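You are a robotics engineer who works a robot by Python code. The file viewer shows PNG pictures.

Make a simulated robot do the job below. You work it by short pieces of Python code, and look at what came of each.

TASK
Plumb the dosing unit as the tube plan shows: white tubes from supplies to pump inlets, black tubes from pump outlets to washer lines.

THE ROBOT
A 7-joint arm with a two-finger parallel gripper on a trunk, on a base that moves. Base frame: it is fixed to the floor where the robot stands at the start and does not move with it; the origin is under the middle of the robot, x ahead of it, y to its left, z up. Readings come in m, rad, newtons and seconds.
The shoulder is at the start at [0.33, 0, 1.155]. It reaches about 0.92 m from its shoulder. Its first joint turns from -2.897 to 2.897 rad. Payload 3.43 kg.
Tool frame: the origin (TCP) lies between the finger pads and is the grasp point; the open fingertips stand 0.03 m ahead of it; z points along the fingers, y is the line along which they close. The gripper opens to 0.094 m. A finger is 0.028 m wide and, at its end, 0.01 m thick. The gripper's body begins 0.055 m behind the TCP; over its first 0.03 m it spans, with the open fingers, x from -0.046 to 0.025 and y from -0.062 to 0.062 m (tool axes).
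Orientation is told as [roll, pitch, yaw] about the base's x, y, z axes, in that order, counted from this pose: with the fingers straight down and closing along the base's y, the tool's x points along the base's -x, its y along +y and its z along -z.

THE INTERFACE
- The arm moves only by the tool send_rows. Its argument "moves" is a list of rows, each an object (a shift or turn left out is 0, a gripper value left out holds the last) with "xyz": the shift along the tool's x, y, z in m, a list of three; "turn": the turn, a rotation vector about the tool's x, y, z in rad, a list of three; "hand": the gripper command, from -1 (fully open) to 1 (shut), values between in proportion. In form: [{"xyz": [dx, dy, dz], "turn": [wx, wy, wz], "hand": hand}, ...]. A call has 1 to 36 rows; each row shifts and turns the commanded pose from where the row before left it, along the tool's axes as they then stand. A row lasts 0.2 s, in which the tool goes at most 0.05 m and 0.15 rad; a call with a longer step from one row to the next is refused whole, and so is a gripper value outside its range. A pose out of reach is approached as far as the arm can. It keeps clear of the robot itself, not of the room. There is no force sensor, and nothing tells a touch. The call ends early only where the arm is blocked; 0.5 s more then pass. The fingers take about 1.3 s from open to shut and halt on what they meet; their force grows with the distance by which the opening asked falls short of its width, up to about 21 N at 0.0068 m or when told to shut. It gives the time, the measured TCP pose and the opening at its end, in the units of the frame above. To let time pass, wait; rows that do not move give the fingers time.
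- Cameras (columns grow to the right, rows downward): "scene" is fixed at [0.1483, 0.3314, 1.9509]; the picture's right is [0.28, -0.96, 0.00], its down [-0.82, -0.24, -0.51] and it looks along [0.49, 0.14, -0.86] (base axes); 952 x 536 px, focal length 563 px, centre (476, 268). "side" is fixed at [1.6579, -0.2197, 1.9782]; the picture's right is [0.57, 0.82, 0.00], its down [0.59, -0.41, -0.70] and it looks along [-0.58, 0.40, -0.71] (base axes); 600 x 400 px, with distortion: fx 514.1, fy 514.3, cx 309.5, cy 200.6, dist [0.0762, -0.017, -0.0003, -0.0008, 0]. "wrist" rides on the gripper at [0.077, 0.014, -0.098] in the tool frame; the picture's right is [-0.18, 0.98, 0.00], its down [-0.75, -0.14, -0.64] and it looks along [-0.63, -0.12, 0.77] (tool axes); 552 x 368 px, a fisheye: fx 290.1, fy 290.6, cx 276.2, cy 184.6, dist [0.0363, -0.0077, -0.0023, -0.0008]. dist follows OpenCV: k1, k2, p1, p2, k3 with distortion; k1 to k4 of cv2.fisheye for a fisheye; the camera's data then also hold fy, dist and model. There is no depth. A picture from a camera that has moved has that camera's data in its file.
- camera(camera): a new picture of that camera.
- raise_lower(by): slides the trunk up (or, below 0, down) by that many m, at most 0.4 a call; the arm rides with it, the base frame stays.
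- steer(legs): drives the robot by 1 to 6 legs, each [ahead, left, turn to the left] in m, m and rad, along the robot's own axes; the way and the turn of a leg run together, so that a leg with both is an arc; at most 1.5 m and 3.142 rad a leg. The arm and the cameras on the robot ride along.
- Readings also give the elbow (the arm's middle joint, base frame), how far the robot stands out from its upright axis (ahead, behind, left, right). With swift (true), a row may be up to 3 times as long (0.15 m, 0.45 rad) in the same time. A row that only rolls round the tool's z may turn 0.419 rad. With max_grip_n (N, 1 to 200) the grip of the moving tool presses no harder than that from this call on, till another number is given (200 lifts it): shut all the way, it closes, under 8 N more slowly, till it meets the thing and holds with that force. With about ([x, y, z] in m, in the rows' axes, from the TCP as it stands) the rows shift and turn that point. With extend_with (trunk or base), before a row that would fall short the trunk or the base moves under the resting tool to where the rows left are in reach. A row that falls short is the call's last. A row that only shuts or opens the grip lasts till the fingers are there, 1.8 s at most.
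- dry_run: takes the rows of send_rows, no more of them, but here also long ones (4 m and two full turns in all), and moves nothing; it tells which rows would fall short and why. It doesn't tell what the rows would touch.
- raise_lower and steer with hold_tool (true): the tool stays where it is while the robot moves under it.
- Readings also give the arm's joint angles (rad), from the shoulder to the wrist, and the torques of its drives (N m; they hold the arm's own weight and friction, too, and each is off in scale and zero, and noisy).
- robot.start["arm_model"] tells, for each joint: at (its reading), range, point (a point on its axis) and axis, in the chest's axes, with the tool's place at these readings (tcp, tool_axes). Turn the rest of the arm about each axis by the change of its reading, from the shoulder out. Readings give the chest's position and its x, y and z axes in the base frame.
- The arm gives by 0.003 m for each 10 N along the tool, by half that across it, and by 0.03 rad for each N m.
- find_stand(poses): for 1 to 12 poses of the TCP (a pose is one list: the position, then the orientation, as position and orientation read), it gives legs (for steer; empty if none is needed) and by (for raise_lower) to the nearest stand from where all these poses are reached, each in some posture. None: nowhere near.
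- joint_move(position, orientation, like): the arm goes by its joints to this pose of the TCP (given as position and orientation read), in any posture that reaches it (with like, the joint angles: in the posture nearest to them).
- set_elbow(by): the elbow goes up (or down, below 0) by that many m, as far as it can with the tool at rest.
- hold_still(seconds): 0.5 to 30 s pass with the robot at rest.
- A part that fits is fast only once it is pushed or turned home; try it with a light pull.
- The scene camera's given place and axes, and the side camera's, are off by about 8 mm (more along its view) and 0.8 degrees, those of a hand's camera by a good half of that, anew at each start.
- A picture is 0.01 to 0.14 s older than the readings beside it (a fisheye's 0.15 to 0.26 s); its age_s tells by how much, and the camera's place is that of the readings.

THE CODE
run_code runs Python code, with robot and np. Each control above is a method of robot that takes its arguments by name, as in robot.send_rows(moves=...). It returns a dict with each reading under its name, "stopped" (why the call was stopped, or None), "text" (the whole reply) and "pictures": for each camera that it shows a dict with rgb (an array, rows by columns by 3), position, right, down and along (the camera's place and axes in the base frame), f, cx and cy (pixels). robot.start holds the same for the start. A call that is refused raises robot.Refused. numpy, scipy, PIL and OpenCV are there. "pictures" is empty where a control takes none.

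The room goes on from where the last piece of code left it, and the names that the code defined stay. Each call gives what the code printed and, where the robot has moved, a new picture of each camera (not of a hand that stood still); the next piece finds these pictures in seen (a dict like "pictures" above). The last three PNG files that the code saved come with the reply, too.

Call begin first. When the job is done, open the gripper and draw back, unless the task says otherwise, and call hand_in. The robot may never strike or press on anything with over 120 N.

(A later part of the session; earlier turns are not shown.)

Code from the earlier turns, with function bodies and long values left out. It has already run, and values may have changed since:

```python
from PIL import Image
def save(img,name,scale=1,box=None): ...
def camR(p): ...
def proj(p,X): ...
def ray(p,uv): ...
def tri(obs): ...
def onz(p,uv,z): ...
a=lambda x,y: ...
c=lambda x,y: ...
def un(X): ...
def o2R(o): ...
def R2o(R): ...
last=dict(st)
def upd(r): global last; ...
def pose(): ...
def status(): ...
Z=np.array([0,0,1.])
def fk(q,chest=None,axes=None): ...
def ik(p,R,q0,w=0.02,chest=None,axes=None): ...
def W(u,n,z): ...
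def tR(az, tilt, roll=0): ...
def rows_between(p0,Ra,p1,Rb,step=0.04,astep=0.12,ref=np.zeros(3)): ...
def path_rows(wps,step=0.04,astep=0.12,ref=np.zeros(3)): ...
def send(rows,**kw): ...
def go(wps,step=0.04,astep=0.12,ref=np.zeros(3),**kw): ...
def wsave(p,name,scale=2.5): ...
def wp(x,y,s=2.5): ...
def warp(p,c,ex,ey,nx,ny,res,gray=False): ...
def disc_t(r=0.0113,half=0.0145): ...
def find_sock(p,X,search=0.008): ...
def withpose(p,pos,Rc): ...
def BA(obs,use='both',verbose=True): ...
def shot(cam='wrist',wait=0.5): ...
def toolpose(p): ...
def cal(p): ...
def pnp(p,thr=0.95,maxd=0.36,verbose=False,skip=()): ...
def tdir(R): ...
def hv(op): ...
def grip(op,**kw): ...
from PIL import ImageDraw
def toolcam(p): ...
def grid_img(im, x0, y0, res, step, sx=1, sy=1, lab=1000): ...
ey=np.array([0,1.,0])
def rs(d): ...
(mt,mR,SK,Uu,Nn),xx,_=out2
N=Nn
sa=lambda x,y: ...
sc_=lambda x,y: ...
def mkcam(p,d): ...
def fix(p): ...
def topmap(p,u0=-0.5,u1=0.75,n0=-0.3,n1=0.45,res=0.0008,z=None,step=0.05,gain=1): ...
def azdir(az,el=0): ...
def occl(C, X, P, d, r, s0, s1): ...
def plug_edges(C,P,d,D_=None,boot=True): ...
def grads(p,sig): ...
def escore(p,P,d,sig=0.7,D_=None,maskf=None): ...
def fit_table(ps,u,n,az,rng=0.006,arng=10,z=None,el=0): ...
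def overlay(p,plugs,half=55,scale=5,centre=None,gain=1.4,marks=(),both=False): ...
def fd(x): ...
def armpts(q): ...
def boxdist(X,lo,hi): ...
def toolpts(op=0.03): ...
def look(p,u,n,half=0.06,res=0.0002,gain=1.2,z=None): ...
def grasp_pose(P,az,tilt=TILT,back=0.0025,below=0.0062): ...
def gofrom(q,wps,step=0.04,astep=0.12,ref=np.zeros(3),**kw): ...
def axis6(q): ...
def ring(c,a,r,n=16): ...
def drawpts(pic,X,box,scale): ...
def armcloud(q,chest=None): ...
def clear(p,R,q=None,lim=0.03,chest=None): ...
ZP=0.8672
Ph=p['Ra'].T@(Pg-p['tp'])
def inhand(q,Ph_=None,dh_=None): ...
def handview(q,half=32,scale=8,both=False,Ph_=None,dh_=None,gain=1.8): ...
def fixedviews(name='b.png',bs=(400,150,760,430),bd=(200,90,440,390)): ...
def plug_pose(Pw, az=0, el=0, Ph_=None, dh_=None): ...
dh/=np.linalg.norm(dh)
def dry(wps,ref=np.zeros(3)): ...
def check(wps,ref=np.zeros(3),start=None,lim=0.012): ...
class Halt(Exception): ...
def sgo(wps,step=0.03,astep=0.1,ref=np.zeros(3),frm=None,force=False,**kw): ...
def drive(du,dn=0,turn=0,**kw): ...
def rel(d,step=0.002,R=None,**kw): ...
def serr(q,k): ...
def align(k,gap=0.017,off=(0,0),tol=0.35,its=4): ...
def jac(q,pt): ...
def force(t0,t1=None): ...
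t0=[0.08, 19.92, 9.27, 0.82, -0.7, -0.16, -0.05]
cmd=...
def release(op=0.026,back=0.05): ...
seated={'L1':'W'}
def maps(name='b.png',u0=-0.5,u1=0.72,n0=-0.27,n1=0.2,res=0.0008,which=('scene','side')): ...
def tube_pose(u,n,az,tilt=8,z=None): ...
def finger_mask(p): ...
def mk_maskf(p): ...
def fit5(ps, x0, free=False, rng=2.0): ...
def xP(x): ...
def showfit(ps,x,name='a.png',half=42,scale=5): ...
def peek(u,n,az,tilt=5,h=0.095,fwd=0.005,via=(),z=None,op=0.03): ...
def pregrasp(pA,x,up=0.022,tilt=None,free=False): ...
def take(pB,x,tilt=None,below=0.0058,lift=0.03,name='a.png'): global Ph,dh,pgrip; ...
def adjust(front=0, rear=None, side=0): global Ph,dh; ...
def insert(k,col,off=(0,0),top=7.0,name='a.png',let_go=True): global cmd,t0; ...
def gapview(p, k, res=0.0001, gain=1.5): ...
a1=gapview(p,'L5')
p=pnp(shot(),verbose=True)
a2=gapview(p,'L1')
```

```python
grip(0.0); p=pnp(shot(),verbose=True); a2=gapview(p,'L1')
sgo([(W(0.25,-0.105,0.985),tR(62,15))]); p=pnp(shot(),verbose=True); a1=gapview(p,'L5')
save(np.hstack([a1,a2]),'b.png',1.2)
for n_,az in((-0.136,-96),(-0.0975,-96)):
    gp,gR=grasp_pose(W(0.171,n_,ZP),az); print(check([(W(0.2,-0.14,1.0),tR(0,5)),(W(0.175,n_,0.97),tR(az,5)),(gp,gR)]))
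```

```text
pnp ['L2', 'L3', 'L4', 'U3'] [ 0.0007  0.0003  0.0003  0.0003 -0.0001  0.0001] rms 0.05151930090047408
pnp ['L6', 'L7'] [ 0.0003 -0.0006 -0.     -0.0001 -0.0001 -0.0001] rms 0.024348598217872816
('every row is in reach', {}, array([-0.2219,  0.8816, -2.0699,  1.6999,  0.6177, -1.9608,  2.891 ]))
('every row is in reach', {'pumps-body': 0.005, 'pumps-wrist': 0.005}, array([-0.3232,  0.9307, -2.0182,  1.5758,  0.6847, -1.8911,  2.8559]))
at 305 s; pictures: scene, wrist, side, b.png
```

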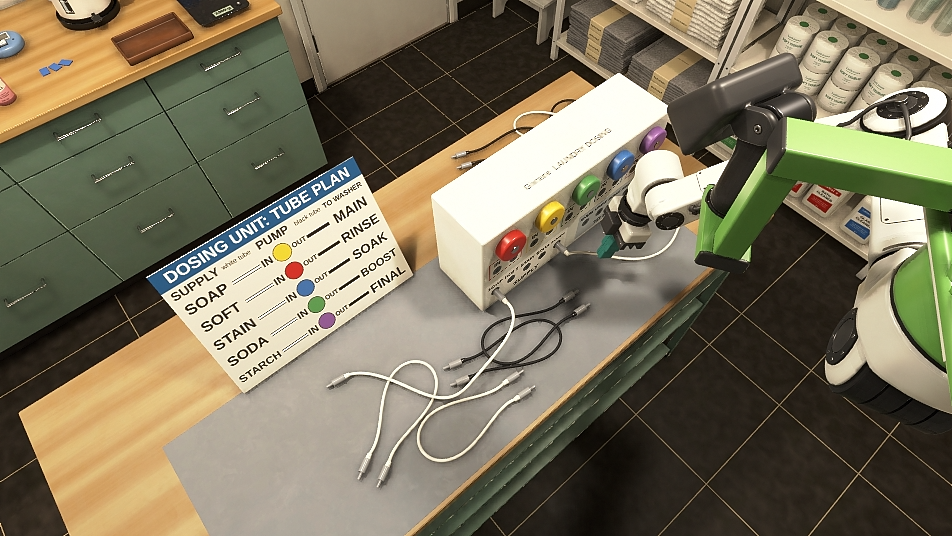

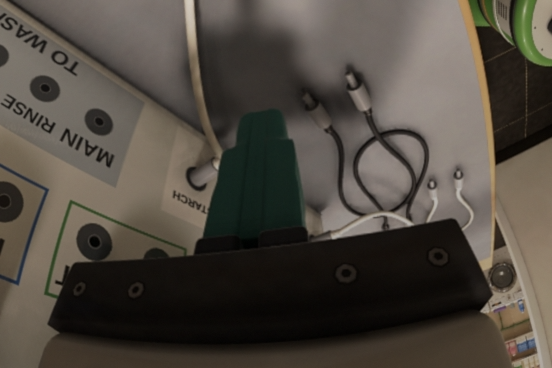

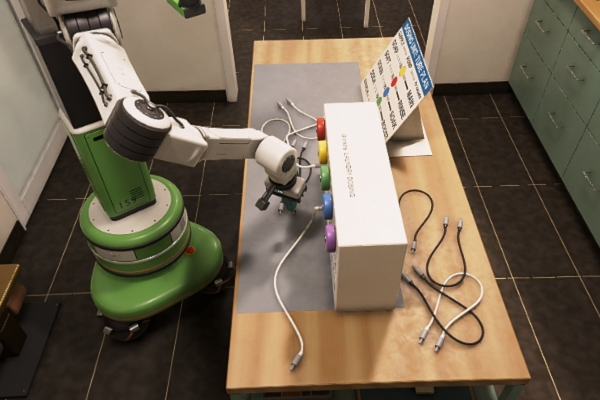

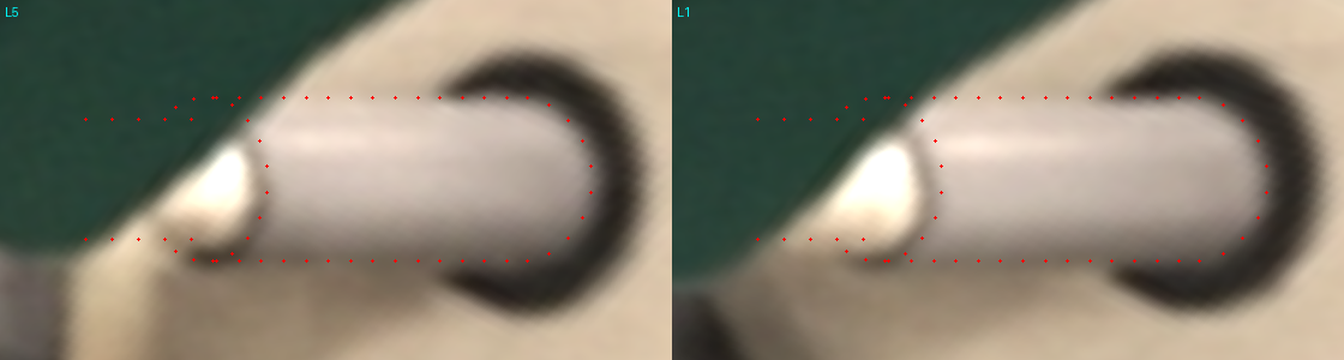

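```python
grip(0.03)
pA=peek(0.171,-0.136,-96,via=[(W(0.2,-0.14,1.0),tR(0,5))]); f=fit_table([pA],0.171,-0.136,-96,0.003,5); print(f)
pB,x=pregrasp(pA,[f[0]*1000,f[1]*1000,ZP*1000,f[2],0]); status()
```

```text
(np.float64(0.16908297877113107), np.float64(-0.13582508980433852), np.float64(-98.11948285149396), np.float64(0.1816466661914609))
fit2 [ 169.8 -135.9  866.5  -97.2    1.4] 0.155
t 315.2 un [ 0.1364 -0.1315  0.9146] o [0.004, -0.7, -0.703] open 0.0298 q [-0.25  0.97 -2.09  1.76  0.75 -1.96  3.  ] elbow [ 0.2788 -0.2886  1.1846] chest [ 0.0999 -0.5271  1.4087]
at 315 s; pictures: scene, wrist, side, a.png
```

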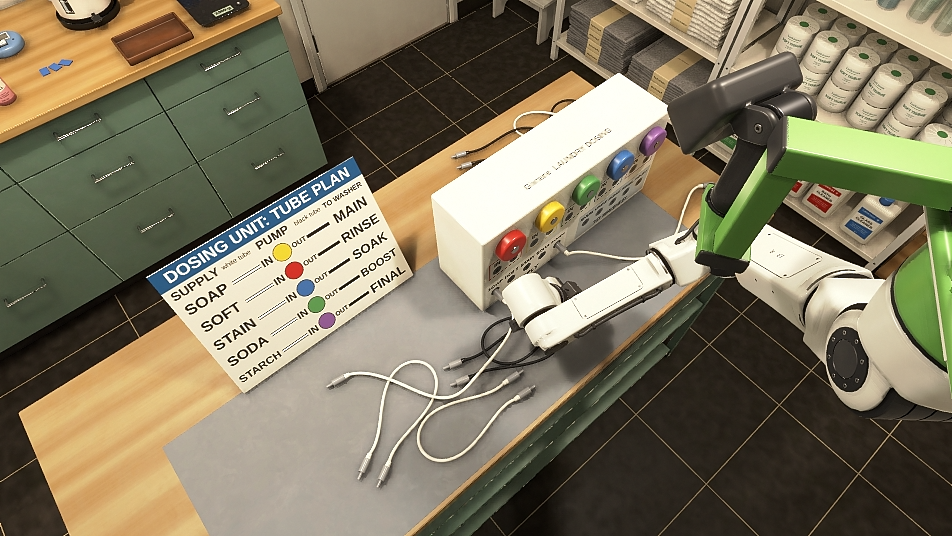

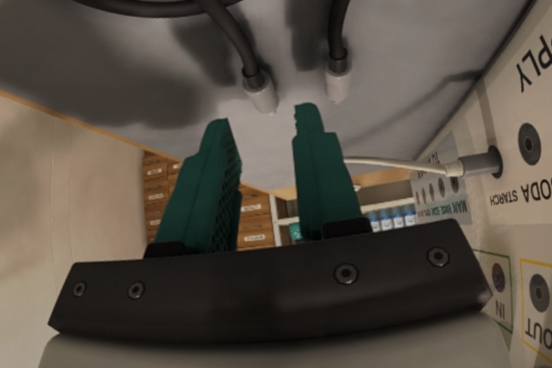

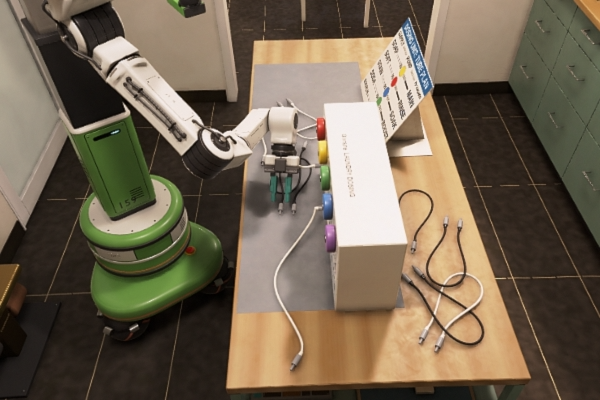

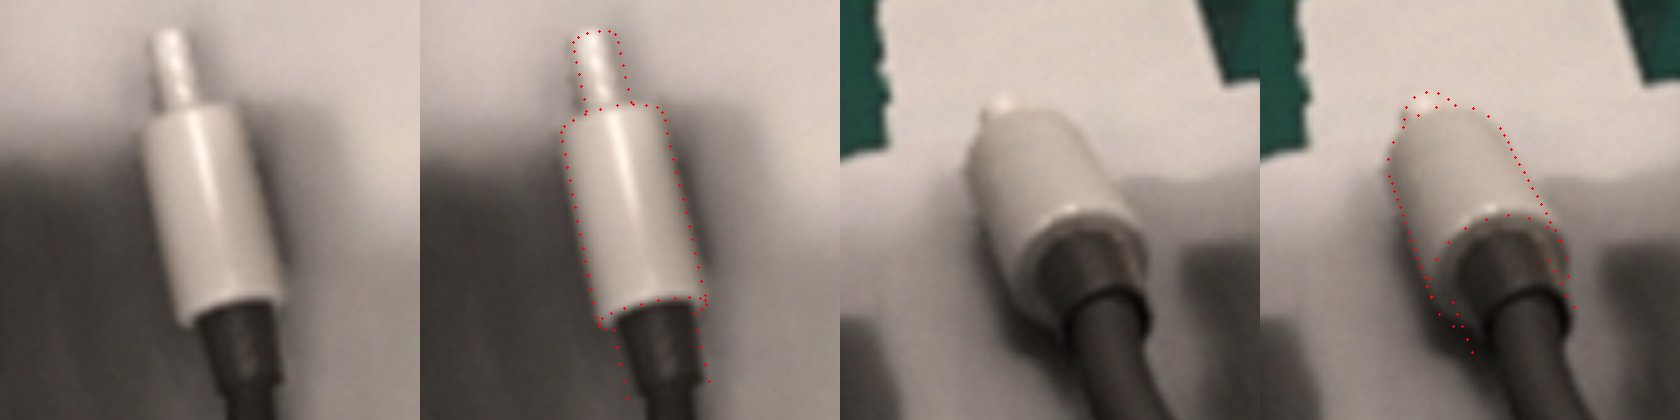

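```python
x[2]=867.0; x[4]=0.4
p=take(pB,x)
sgo([plug_pose(W(0.21,-0.12,0.97),-50,0),plug_pose(W(0.25,-0.10,1.10),0,0),plug_pose(W(0.26,-0.08,1.22),0,15)],step=0.015,astep=0.07,ref=Ph); status()
fixedviews('b.png',bs=(380,150,720,460),bd=(220,90,380,290))
```

```text
Ph [-0.0074  0.0009  0.0407] dh [-0.7691 -0.0042  0.6391]
opening 0.0123
t 326.9 un [ 0.2608 -0.1167  1.2369] o [0.01, -0.954, 1.004] open 0.0122 q [ 0.65  1.8  -2.14  2.52  0.04 -0.75  1.7 ] elbow [ 0.4694 -0.5226  1.477 ] chest [ 0.1005 -0.5279  1.4109]
at 327 s; pictures: scene, wrist, side, a.png, b.png
```

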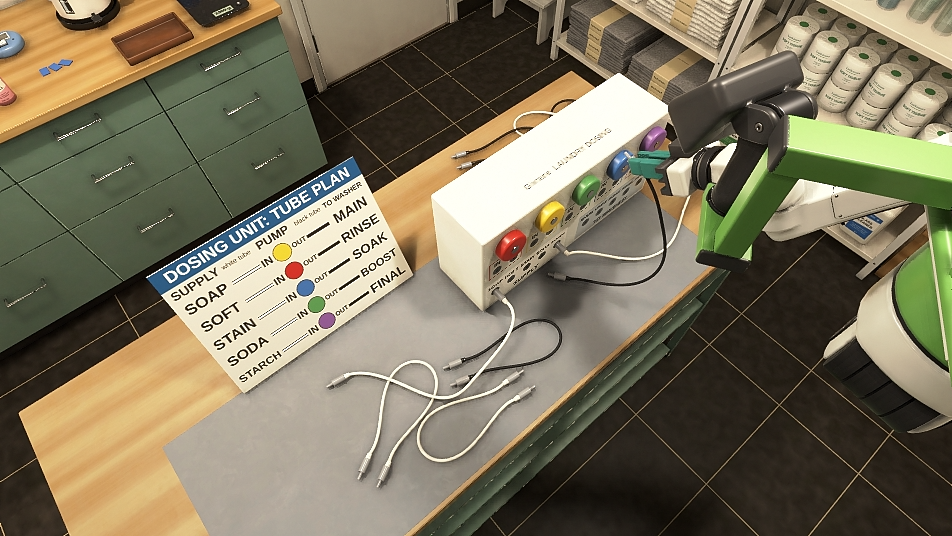

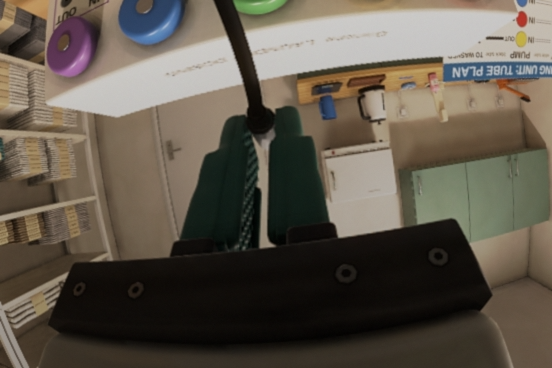

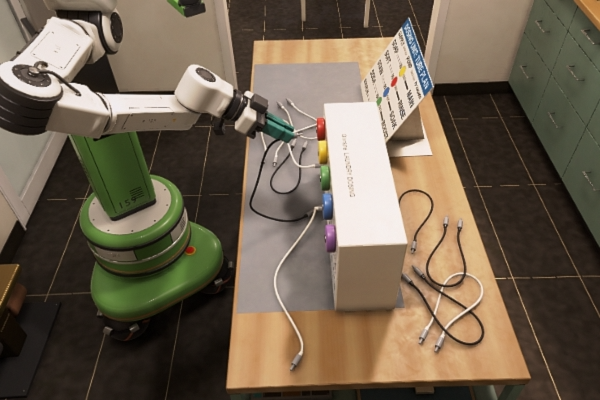

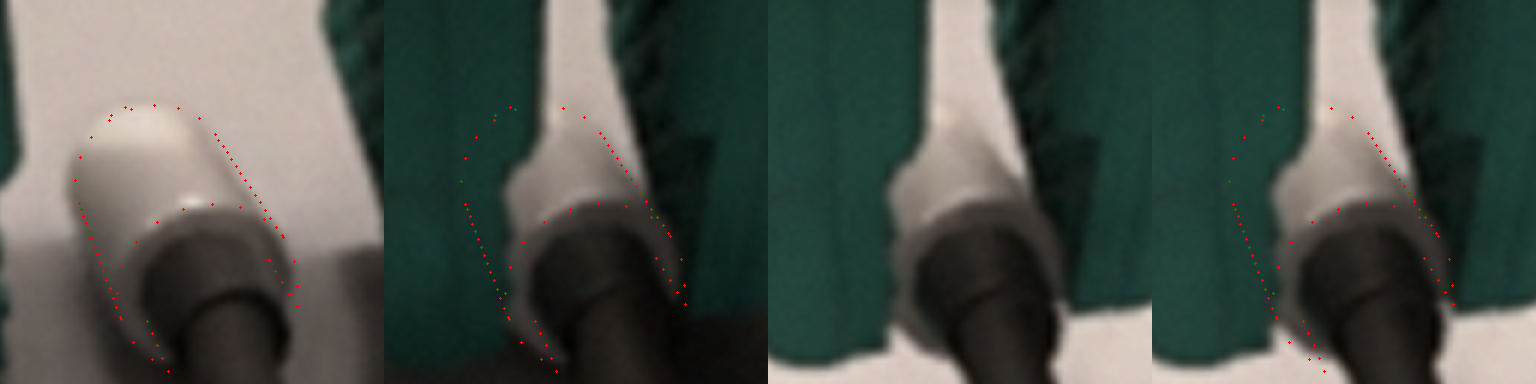

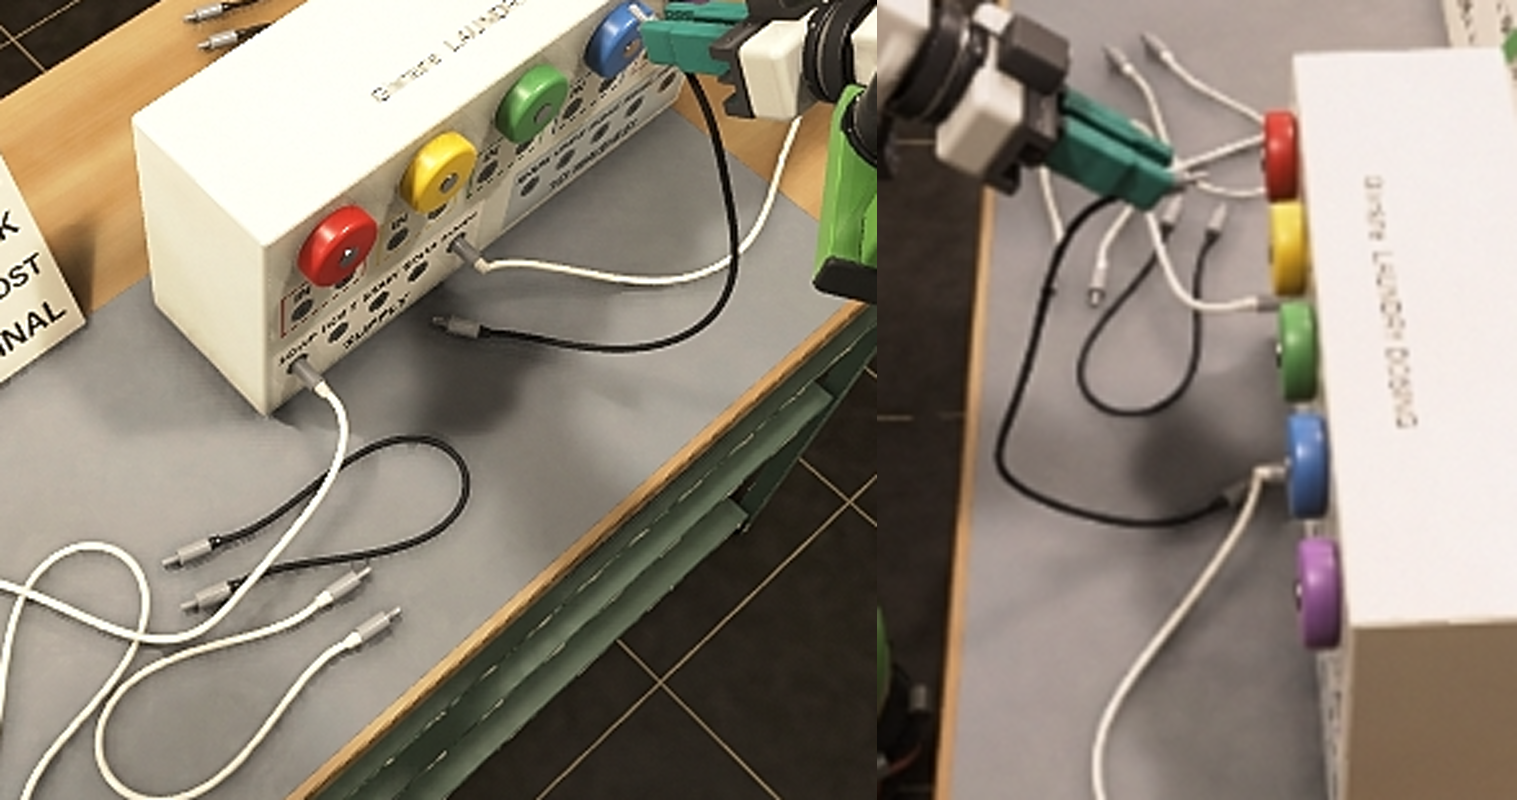

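```python
sgo([plug_pose(W(0.30,-0.09,1.33),0,30),plug_pose(W(0.31,-0.10,1.43),0,40)],step=0.012,astep=0.04,ref=Ph); upd(robot.hold_still(seconds=1))
drive(-0.19,-0.04); upd(robot.hold_still(seconds=4)); status()
fixedviews('b.png',bs=(380,150,720,460),bd=(220,90,380,290))
```

```text
t 342.8 un [ 0.1185 -0.1817  1.4303] o [-0.015, -1.391, 1.025] open 0.0122 q [ 1.02  1.79 -1.69  2.54 -0.05 -0.5   1.75] elbow [ 0.2536 -0.6919  1.4831] chest [-0.0898 -0.5681  1.4053]
at 343 s; pictures: scene, wrist, side, b.png
```

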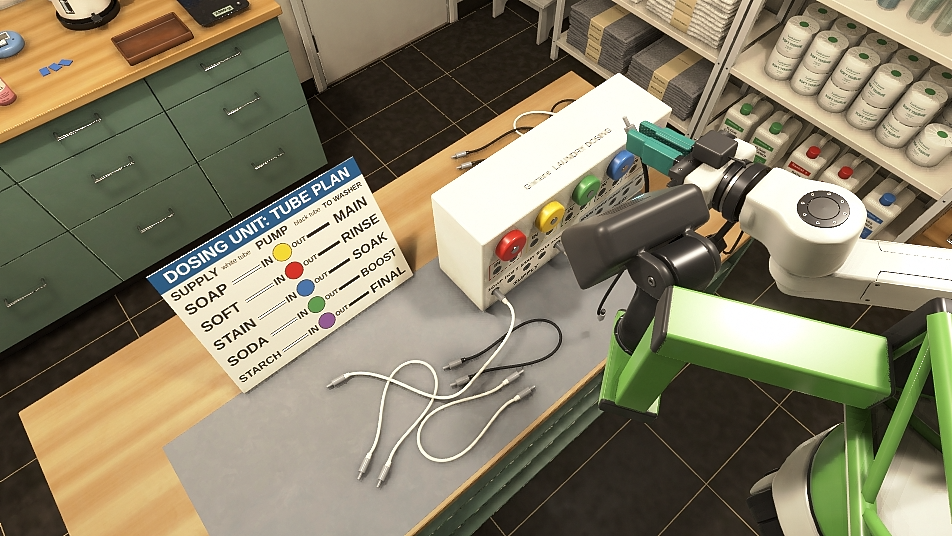

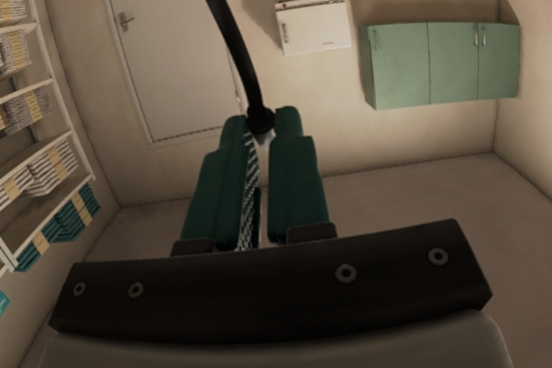

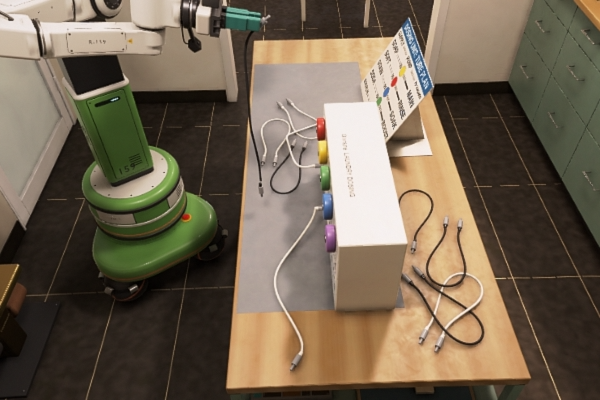

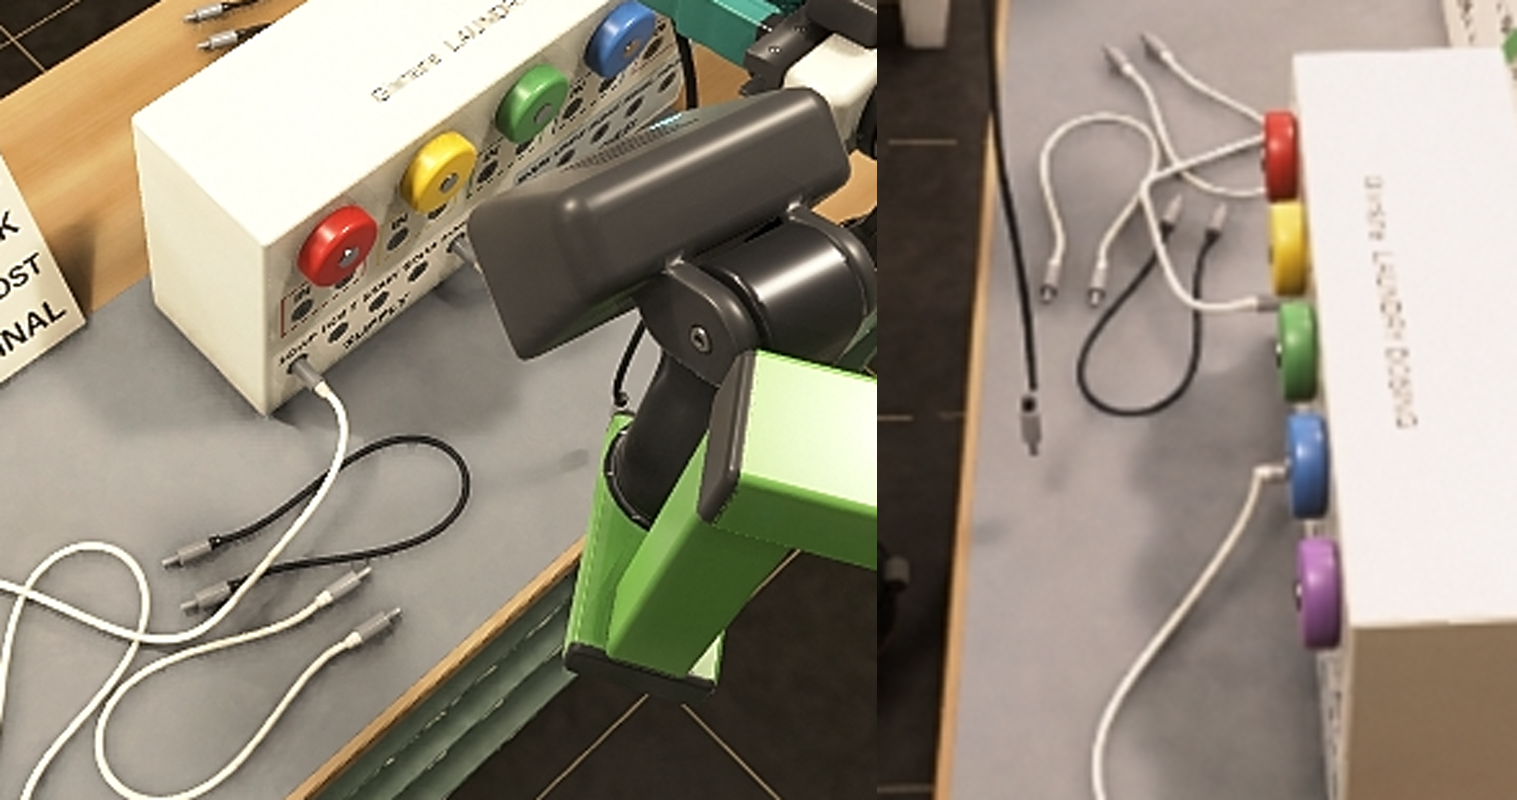

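```python
sgo([plug_pose(W(0.11,-0.135,1.385),0,38),plug_pose(W(0.15,-0.12,1.31),0,28),plug_pose(W(0.27,-0.10,1.18),0,10)],step=0.012,astep=0.05,ref=Ph)
drive(0.22,0.04,hold_tool=True)
sgo([plug_pose(W(0.42,-0.09,1.03),0,0)],step=0.015,astep=0.05,ref=Ph)
drive(0.15,0.0,hold_tool=True)
def present(k,via=()):
    sgo(list(via)+[plug_pose(SK[k]-N*0.06+Z*0.015),plug_pose(SK[k]-N*0.025)],step=0.015,astep=0.06,ref=Ph); p=pnp(shot(),verbose=True); status()
    save(handview(p,both=True,gain=1.7,scale=6),'a.png'); return p
p=present('L10')
```

```text
pnp ['L6', 'L7', 'L8', 'L9', 'U7'] [-0.0005 -0.0006 -0.0006  0.0001 -0.0003  0.0002] rms 0.05565699974600644
t 369.7 un [ 0.4814 -0.0559  0.9441] o [-0.002, -0.693, 1.005] open 0.0122 q [ 0.37  1.31 -2.4   1.79  0.02 -0.55  1.53] elbow [ 0.6197 -0.437   1.2871] chest [ 0.2778 -0.5298  1.4067]
at 370 s; pictures: scene, wrist, side, a.png
```

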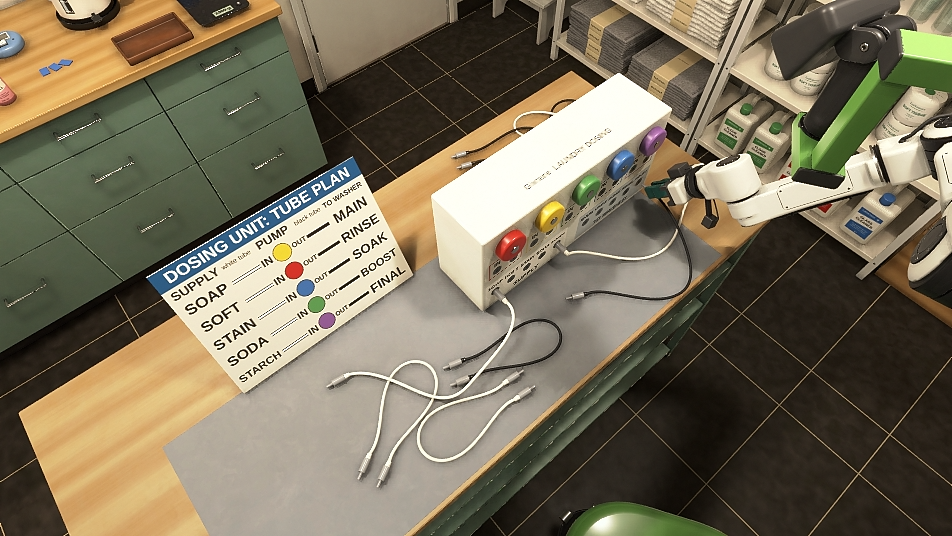

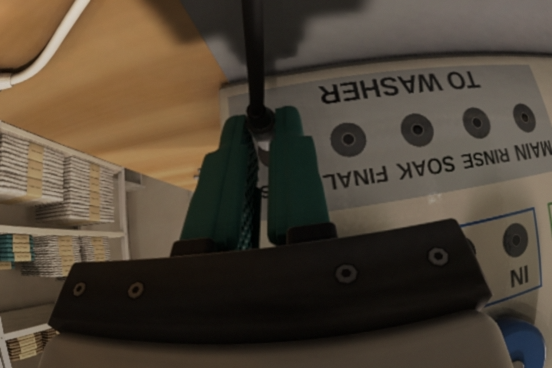

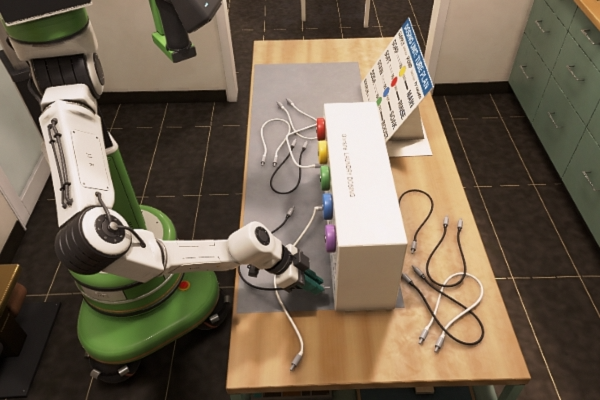

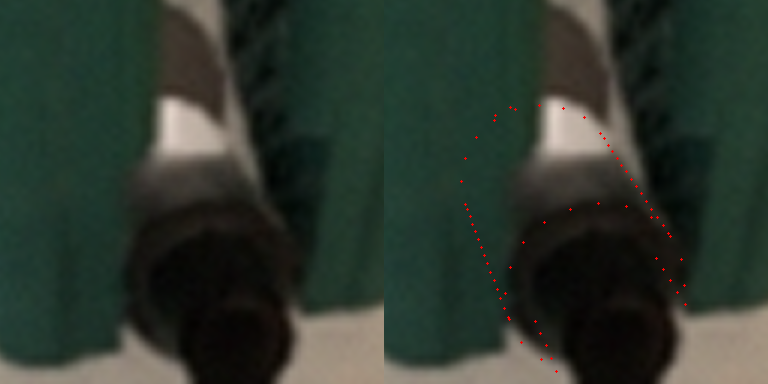

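```python
adjust(1.3,0.0)
insert('L10','B')
```

```text
Ph [-0.0079  0.0007  0.0402] pitch change 0.6
 align L10 [ -0.88 -24.67   0.59] ang 0.6 n 5
 align L10 [  0.92 -17.45  -0.01] ang 0.3 n 5
 align L10 [ -0.18 -17.33  -0.41] ang 0.2 n 5
 align L10 [ -0.56 -16.04  -0.09] ang 0.26 n 5
 cmd -6.0 meas [-0.3 -7.3  0.1] 4 0.0122 F [-0.6  3.7  0.4]
 cmd 1.0 meas [-0.3 -4.6 -0.9] 3 0.0122 F [-1.4 16.1 -2.9]
 cmd 5.0 meas [-0.2 -0.4 -1. ] 3 0.0122 F [-0.5 12.1 -0.7]
 cmd 7.0 meas [-0.2 -0.3 -0.8] 3 0.0122 F [ 0.1 17.6 -1.5]
 cmd -1.8 meas [-0.3 -0.2 -0.1] 3 0.0123 F [-0.8 -5.5  1.4]
SEATED L10 {'L1': 'W', 'L5': 'W', 'L10': 'B'}
at 385 s; pictures: scene, wrist, side, a.png
```

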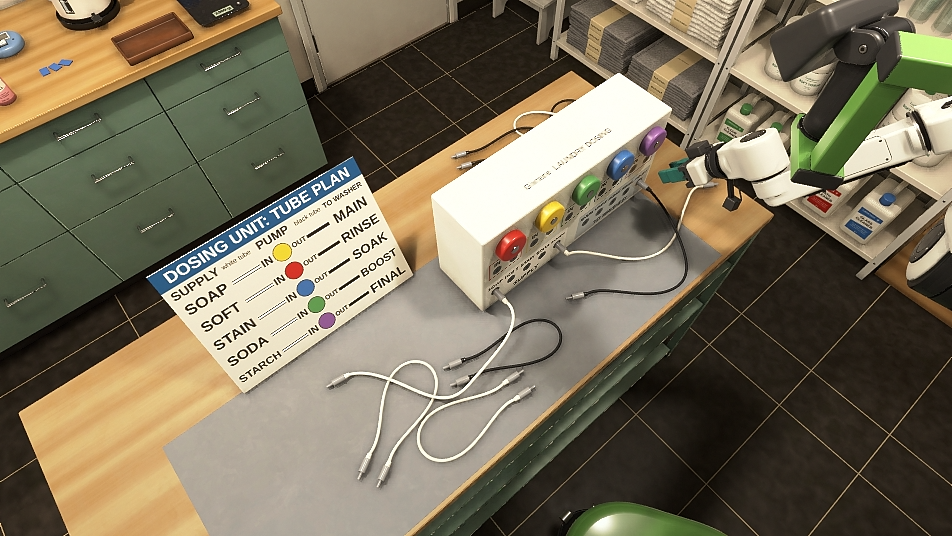

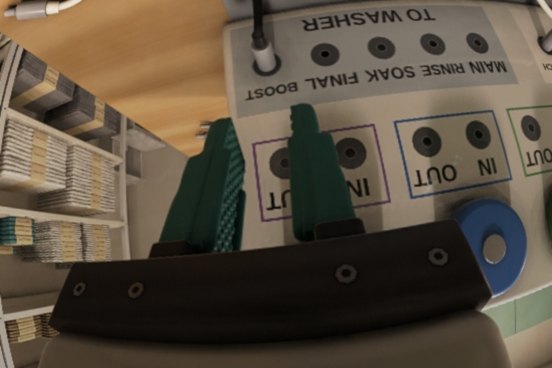

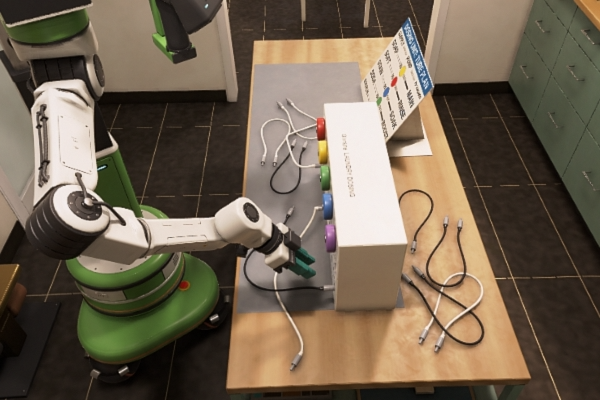

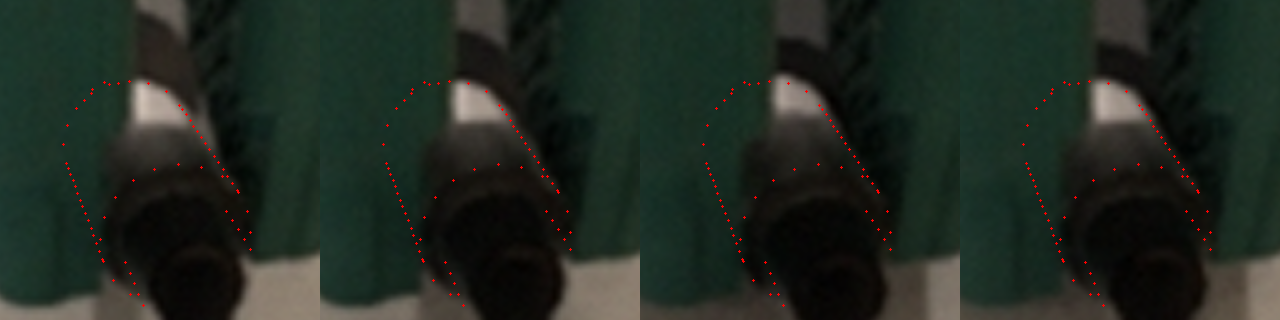

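```python
def travel(du,dn=0):
    # lift the empty hand clear, then drive
    p_,R=pose(); c=un(np.array(last['chest position']))
    sgo([(W(c[0]+0.2,-0.14,1.07),tR(0,20))]); drive(du,dn)
travel(-0.50); status()
pA=peek(-0.134,-0.051,75); f=fit_table([pA],-0.135,-0.050,75,0.0075,10); print(f); save(look(pA,-0.12,-0.07,0.07,0.00025),'b.png')
pB,x=pregrasp(pA,[f[0]*1000,f[1]*1000,ZP*1000,f[2],0]); status()
```

```text
t 390.0 un [-0.0215 -0.1396  1.0708] o [-0.006, -0.348, 1.002] open 0.0264 q [ 0.37  1.82 -2.35  2.29  0.74 -0.68  1.31] elbow [ 0.1339 -0.4321  1.4759] chest [-0.2225 -0.5277  1.4068]
(np.float64(-0.13468104127264935), np.float64(-0.05039279666771608), np.float64(73.37392552277225), np.float64(0.16054610885704992))
fit2 [-134.9  -50.5  867.2   73.2    0.8] 0.173
t 397.5 un [-0.103  -0.0614  0.9161] o [0.004, -0.696, 2.292] open 0.0306 q [ 0.23  1.18 -2.    1.56  1.86 -0.77 -1.2 ] elbow [ 0.0852 -0.3858  1.2547] chest [-0.2218 -0.5289  1.4116]
at 398 s; pictures: scene, wrist, side, b.png, a.png
```

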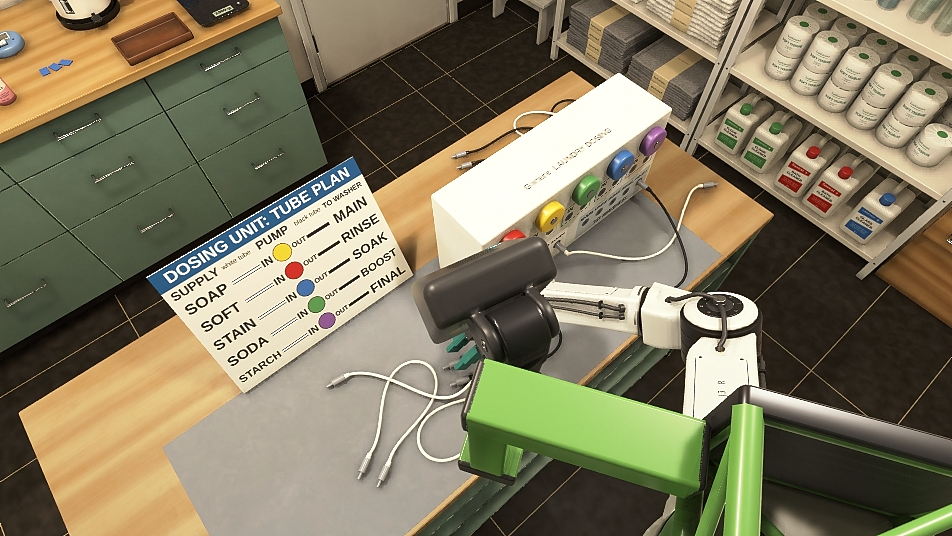

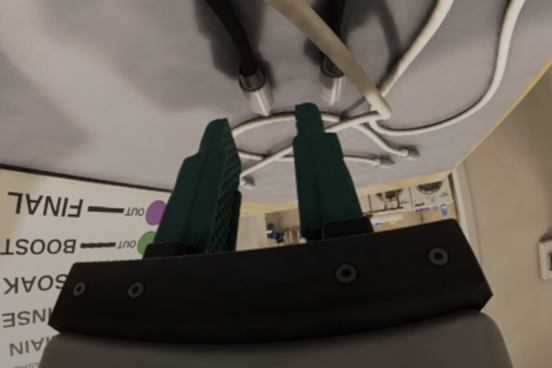

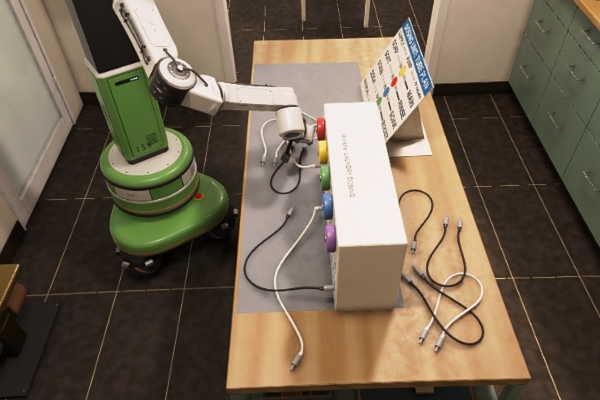

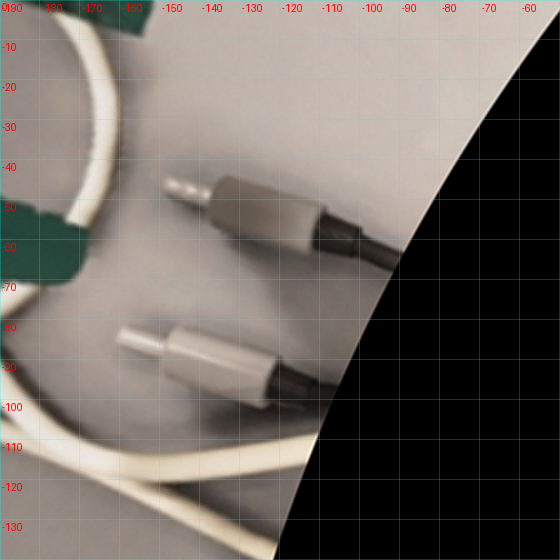

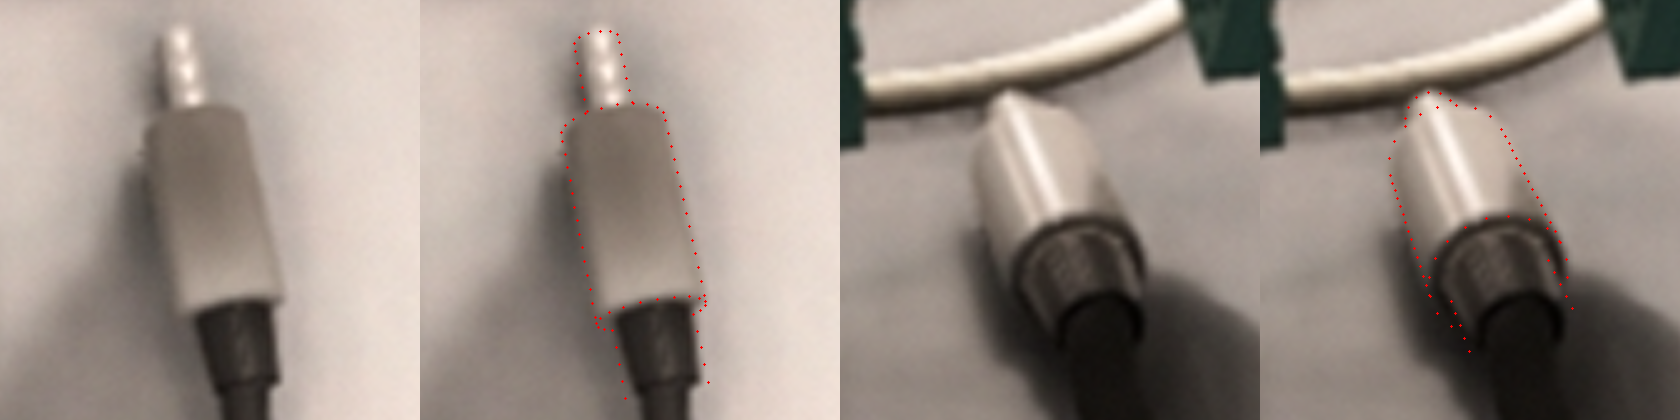

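```python
x[4]=0.4
p=take(pB,x)
sgo([plug_pose(W(-0.13,-0.05,0.98),50,0),plug_pose(W(-0.09,-0.05,1.10),10,0),plug_pose(W(-0.05,-0.06,1.22),0,15)],step=0.012,astep=0.07,ref=Ph); status()
fixedviews('b.png',bs=(300,200,640,480),bd=(220,70,380,270))
```

```text
Ph [-0.0083  0.0013  0.0399] dh [-0.7684  0.0003  0.64  ]
opening 0.0126
t 409.5 un [-0.0498 -0.0973  1.2373] o [-0.007, -0.954, 1.019] open 0.0126 q [ 0.73  1.17 -1.78  2.53  0.46 -1.11  0.89] elbow [ 0.1183 -0.5468  1.2608] chest [-0.2217 -0.5285  1.4141]
at 410 s; pictures: scene, wrist, side, a.png, b.png
```

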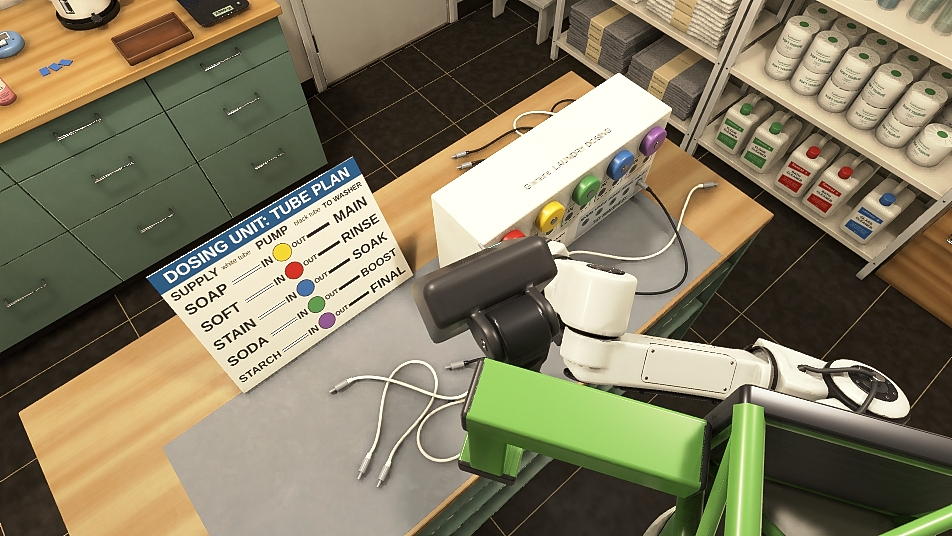

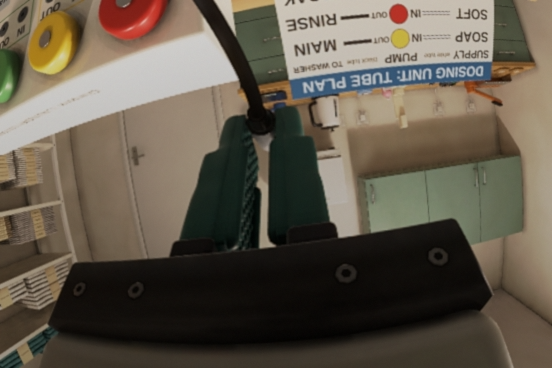

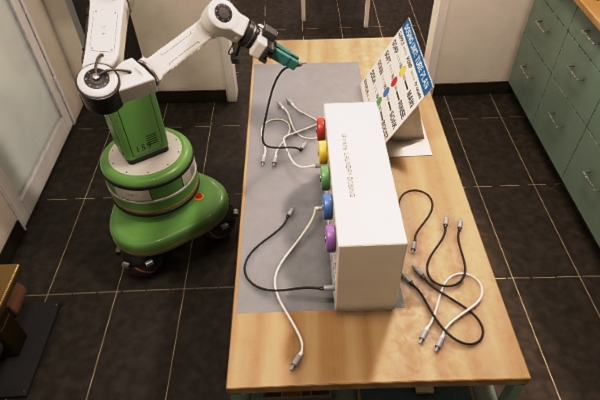

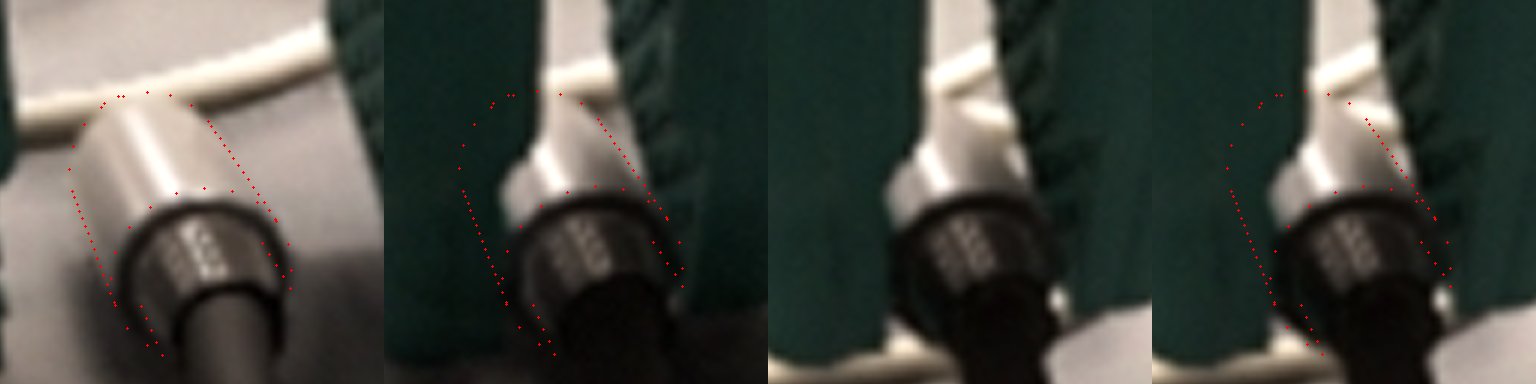

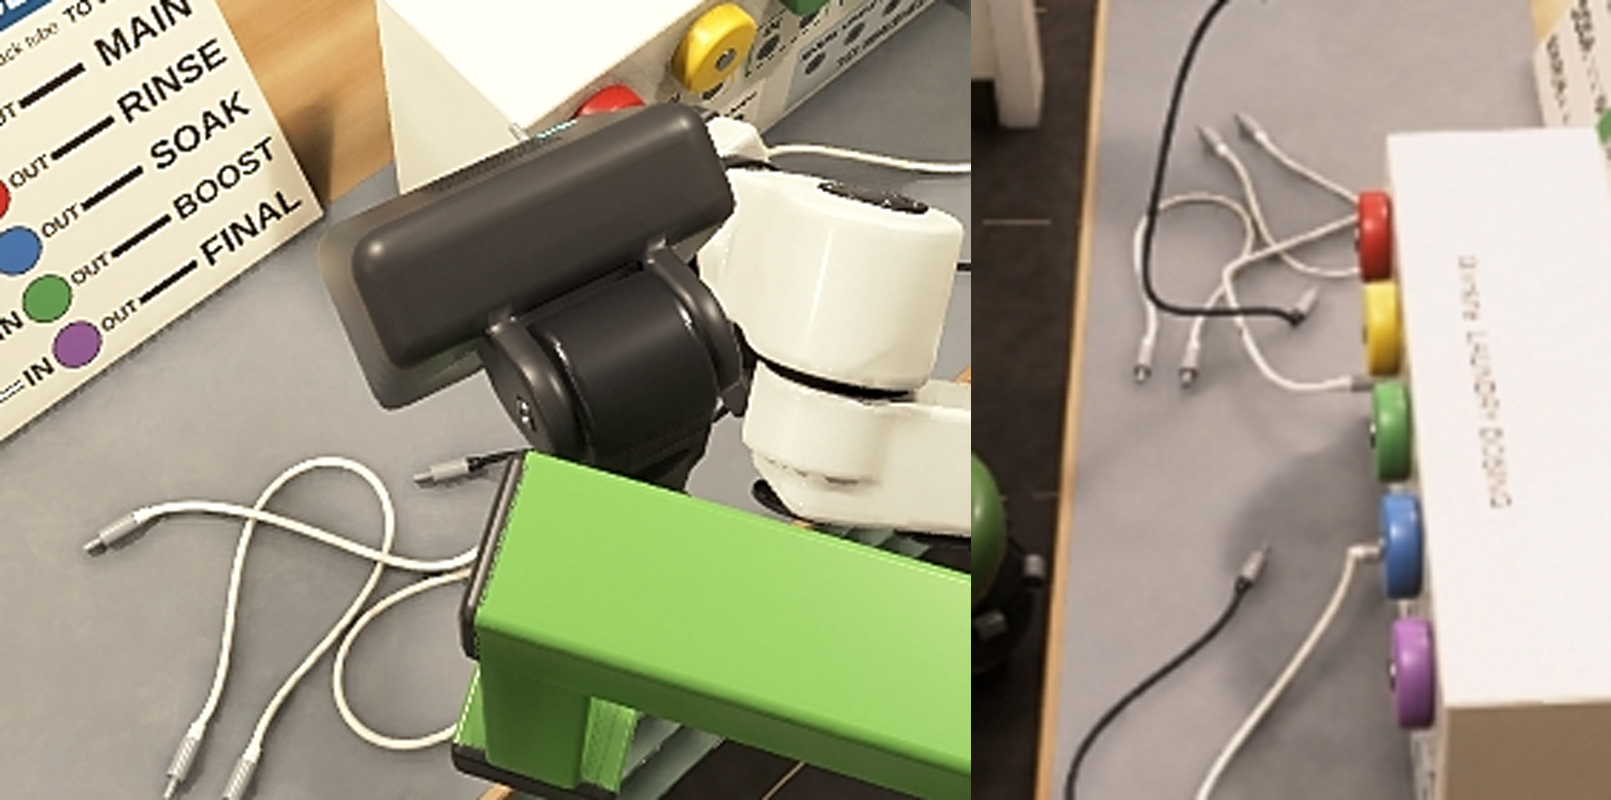

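```python
sgo([plug_pose(W(-0.02,-0.08,1.35),0,30),plug_pose(W(0.0,-0.09,1.49),0,40)],step=0.012,astep=0.04,ref=Ph); upd(robot.hold_still(seconds=1))
drive(0.61); upd(robot.hold_still(seconds=2)); status()
sgo([plug_pose(W(0.62,0.10,1.44),0,38)],step=0.008,astep=0.04,ref=Ph); upd(robot.hold_still(seconds=3)); fixedviews('b.png',bs=(560,60,860,300),bd=(230,220,450,400))
sgo([plug_pose(W(0.62,0.09,1.37),0,33),plug_pose(W(0.62,0.02,1.27),0,20),plug_pose(W(0.60,-0.07,1.14),0,5),plug_pose(W(0.54,-0.10,1.03),0,0)],step=0.012,astep=0.05,ref=Ph)
drive(-0.12,hold_tool=True)
p=present('L9')
```

```text
t 425.0 un [ 0.6131 -0.1313  1.4886] o [0.019, -1.389, 0.988] open 0.0126 q [ 1.01  1.77 -1.47  2.52  0.38 -0.51  1.47] elbow [ 0.7306 -0.6532  1.4902] chest [ 0.3891 -0.5283  1.4123]
pnp ['L6', 'L7', 'L8'] [ 0.0003  0.0004 -0.0003 -0.0001 -0.0001 -0.0001] rms 0.028645663723156266
t 451.0 un [ 0.437  -0.0572  0.9426] o [0.0, -0.697, 1.009] open 0.0126 q [ 0.42  1.16 -2.31  1.85  0.09 -0.69  1.3 ] elbow [ 0.5935 -0.4516  1.2402] chest [ 0.2706 -0.5284  1.413 ]
at 451 s; pictures: scene, wrist, side, b.png, a.png
```

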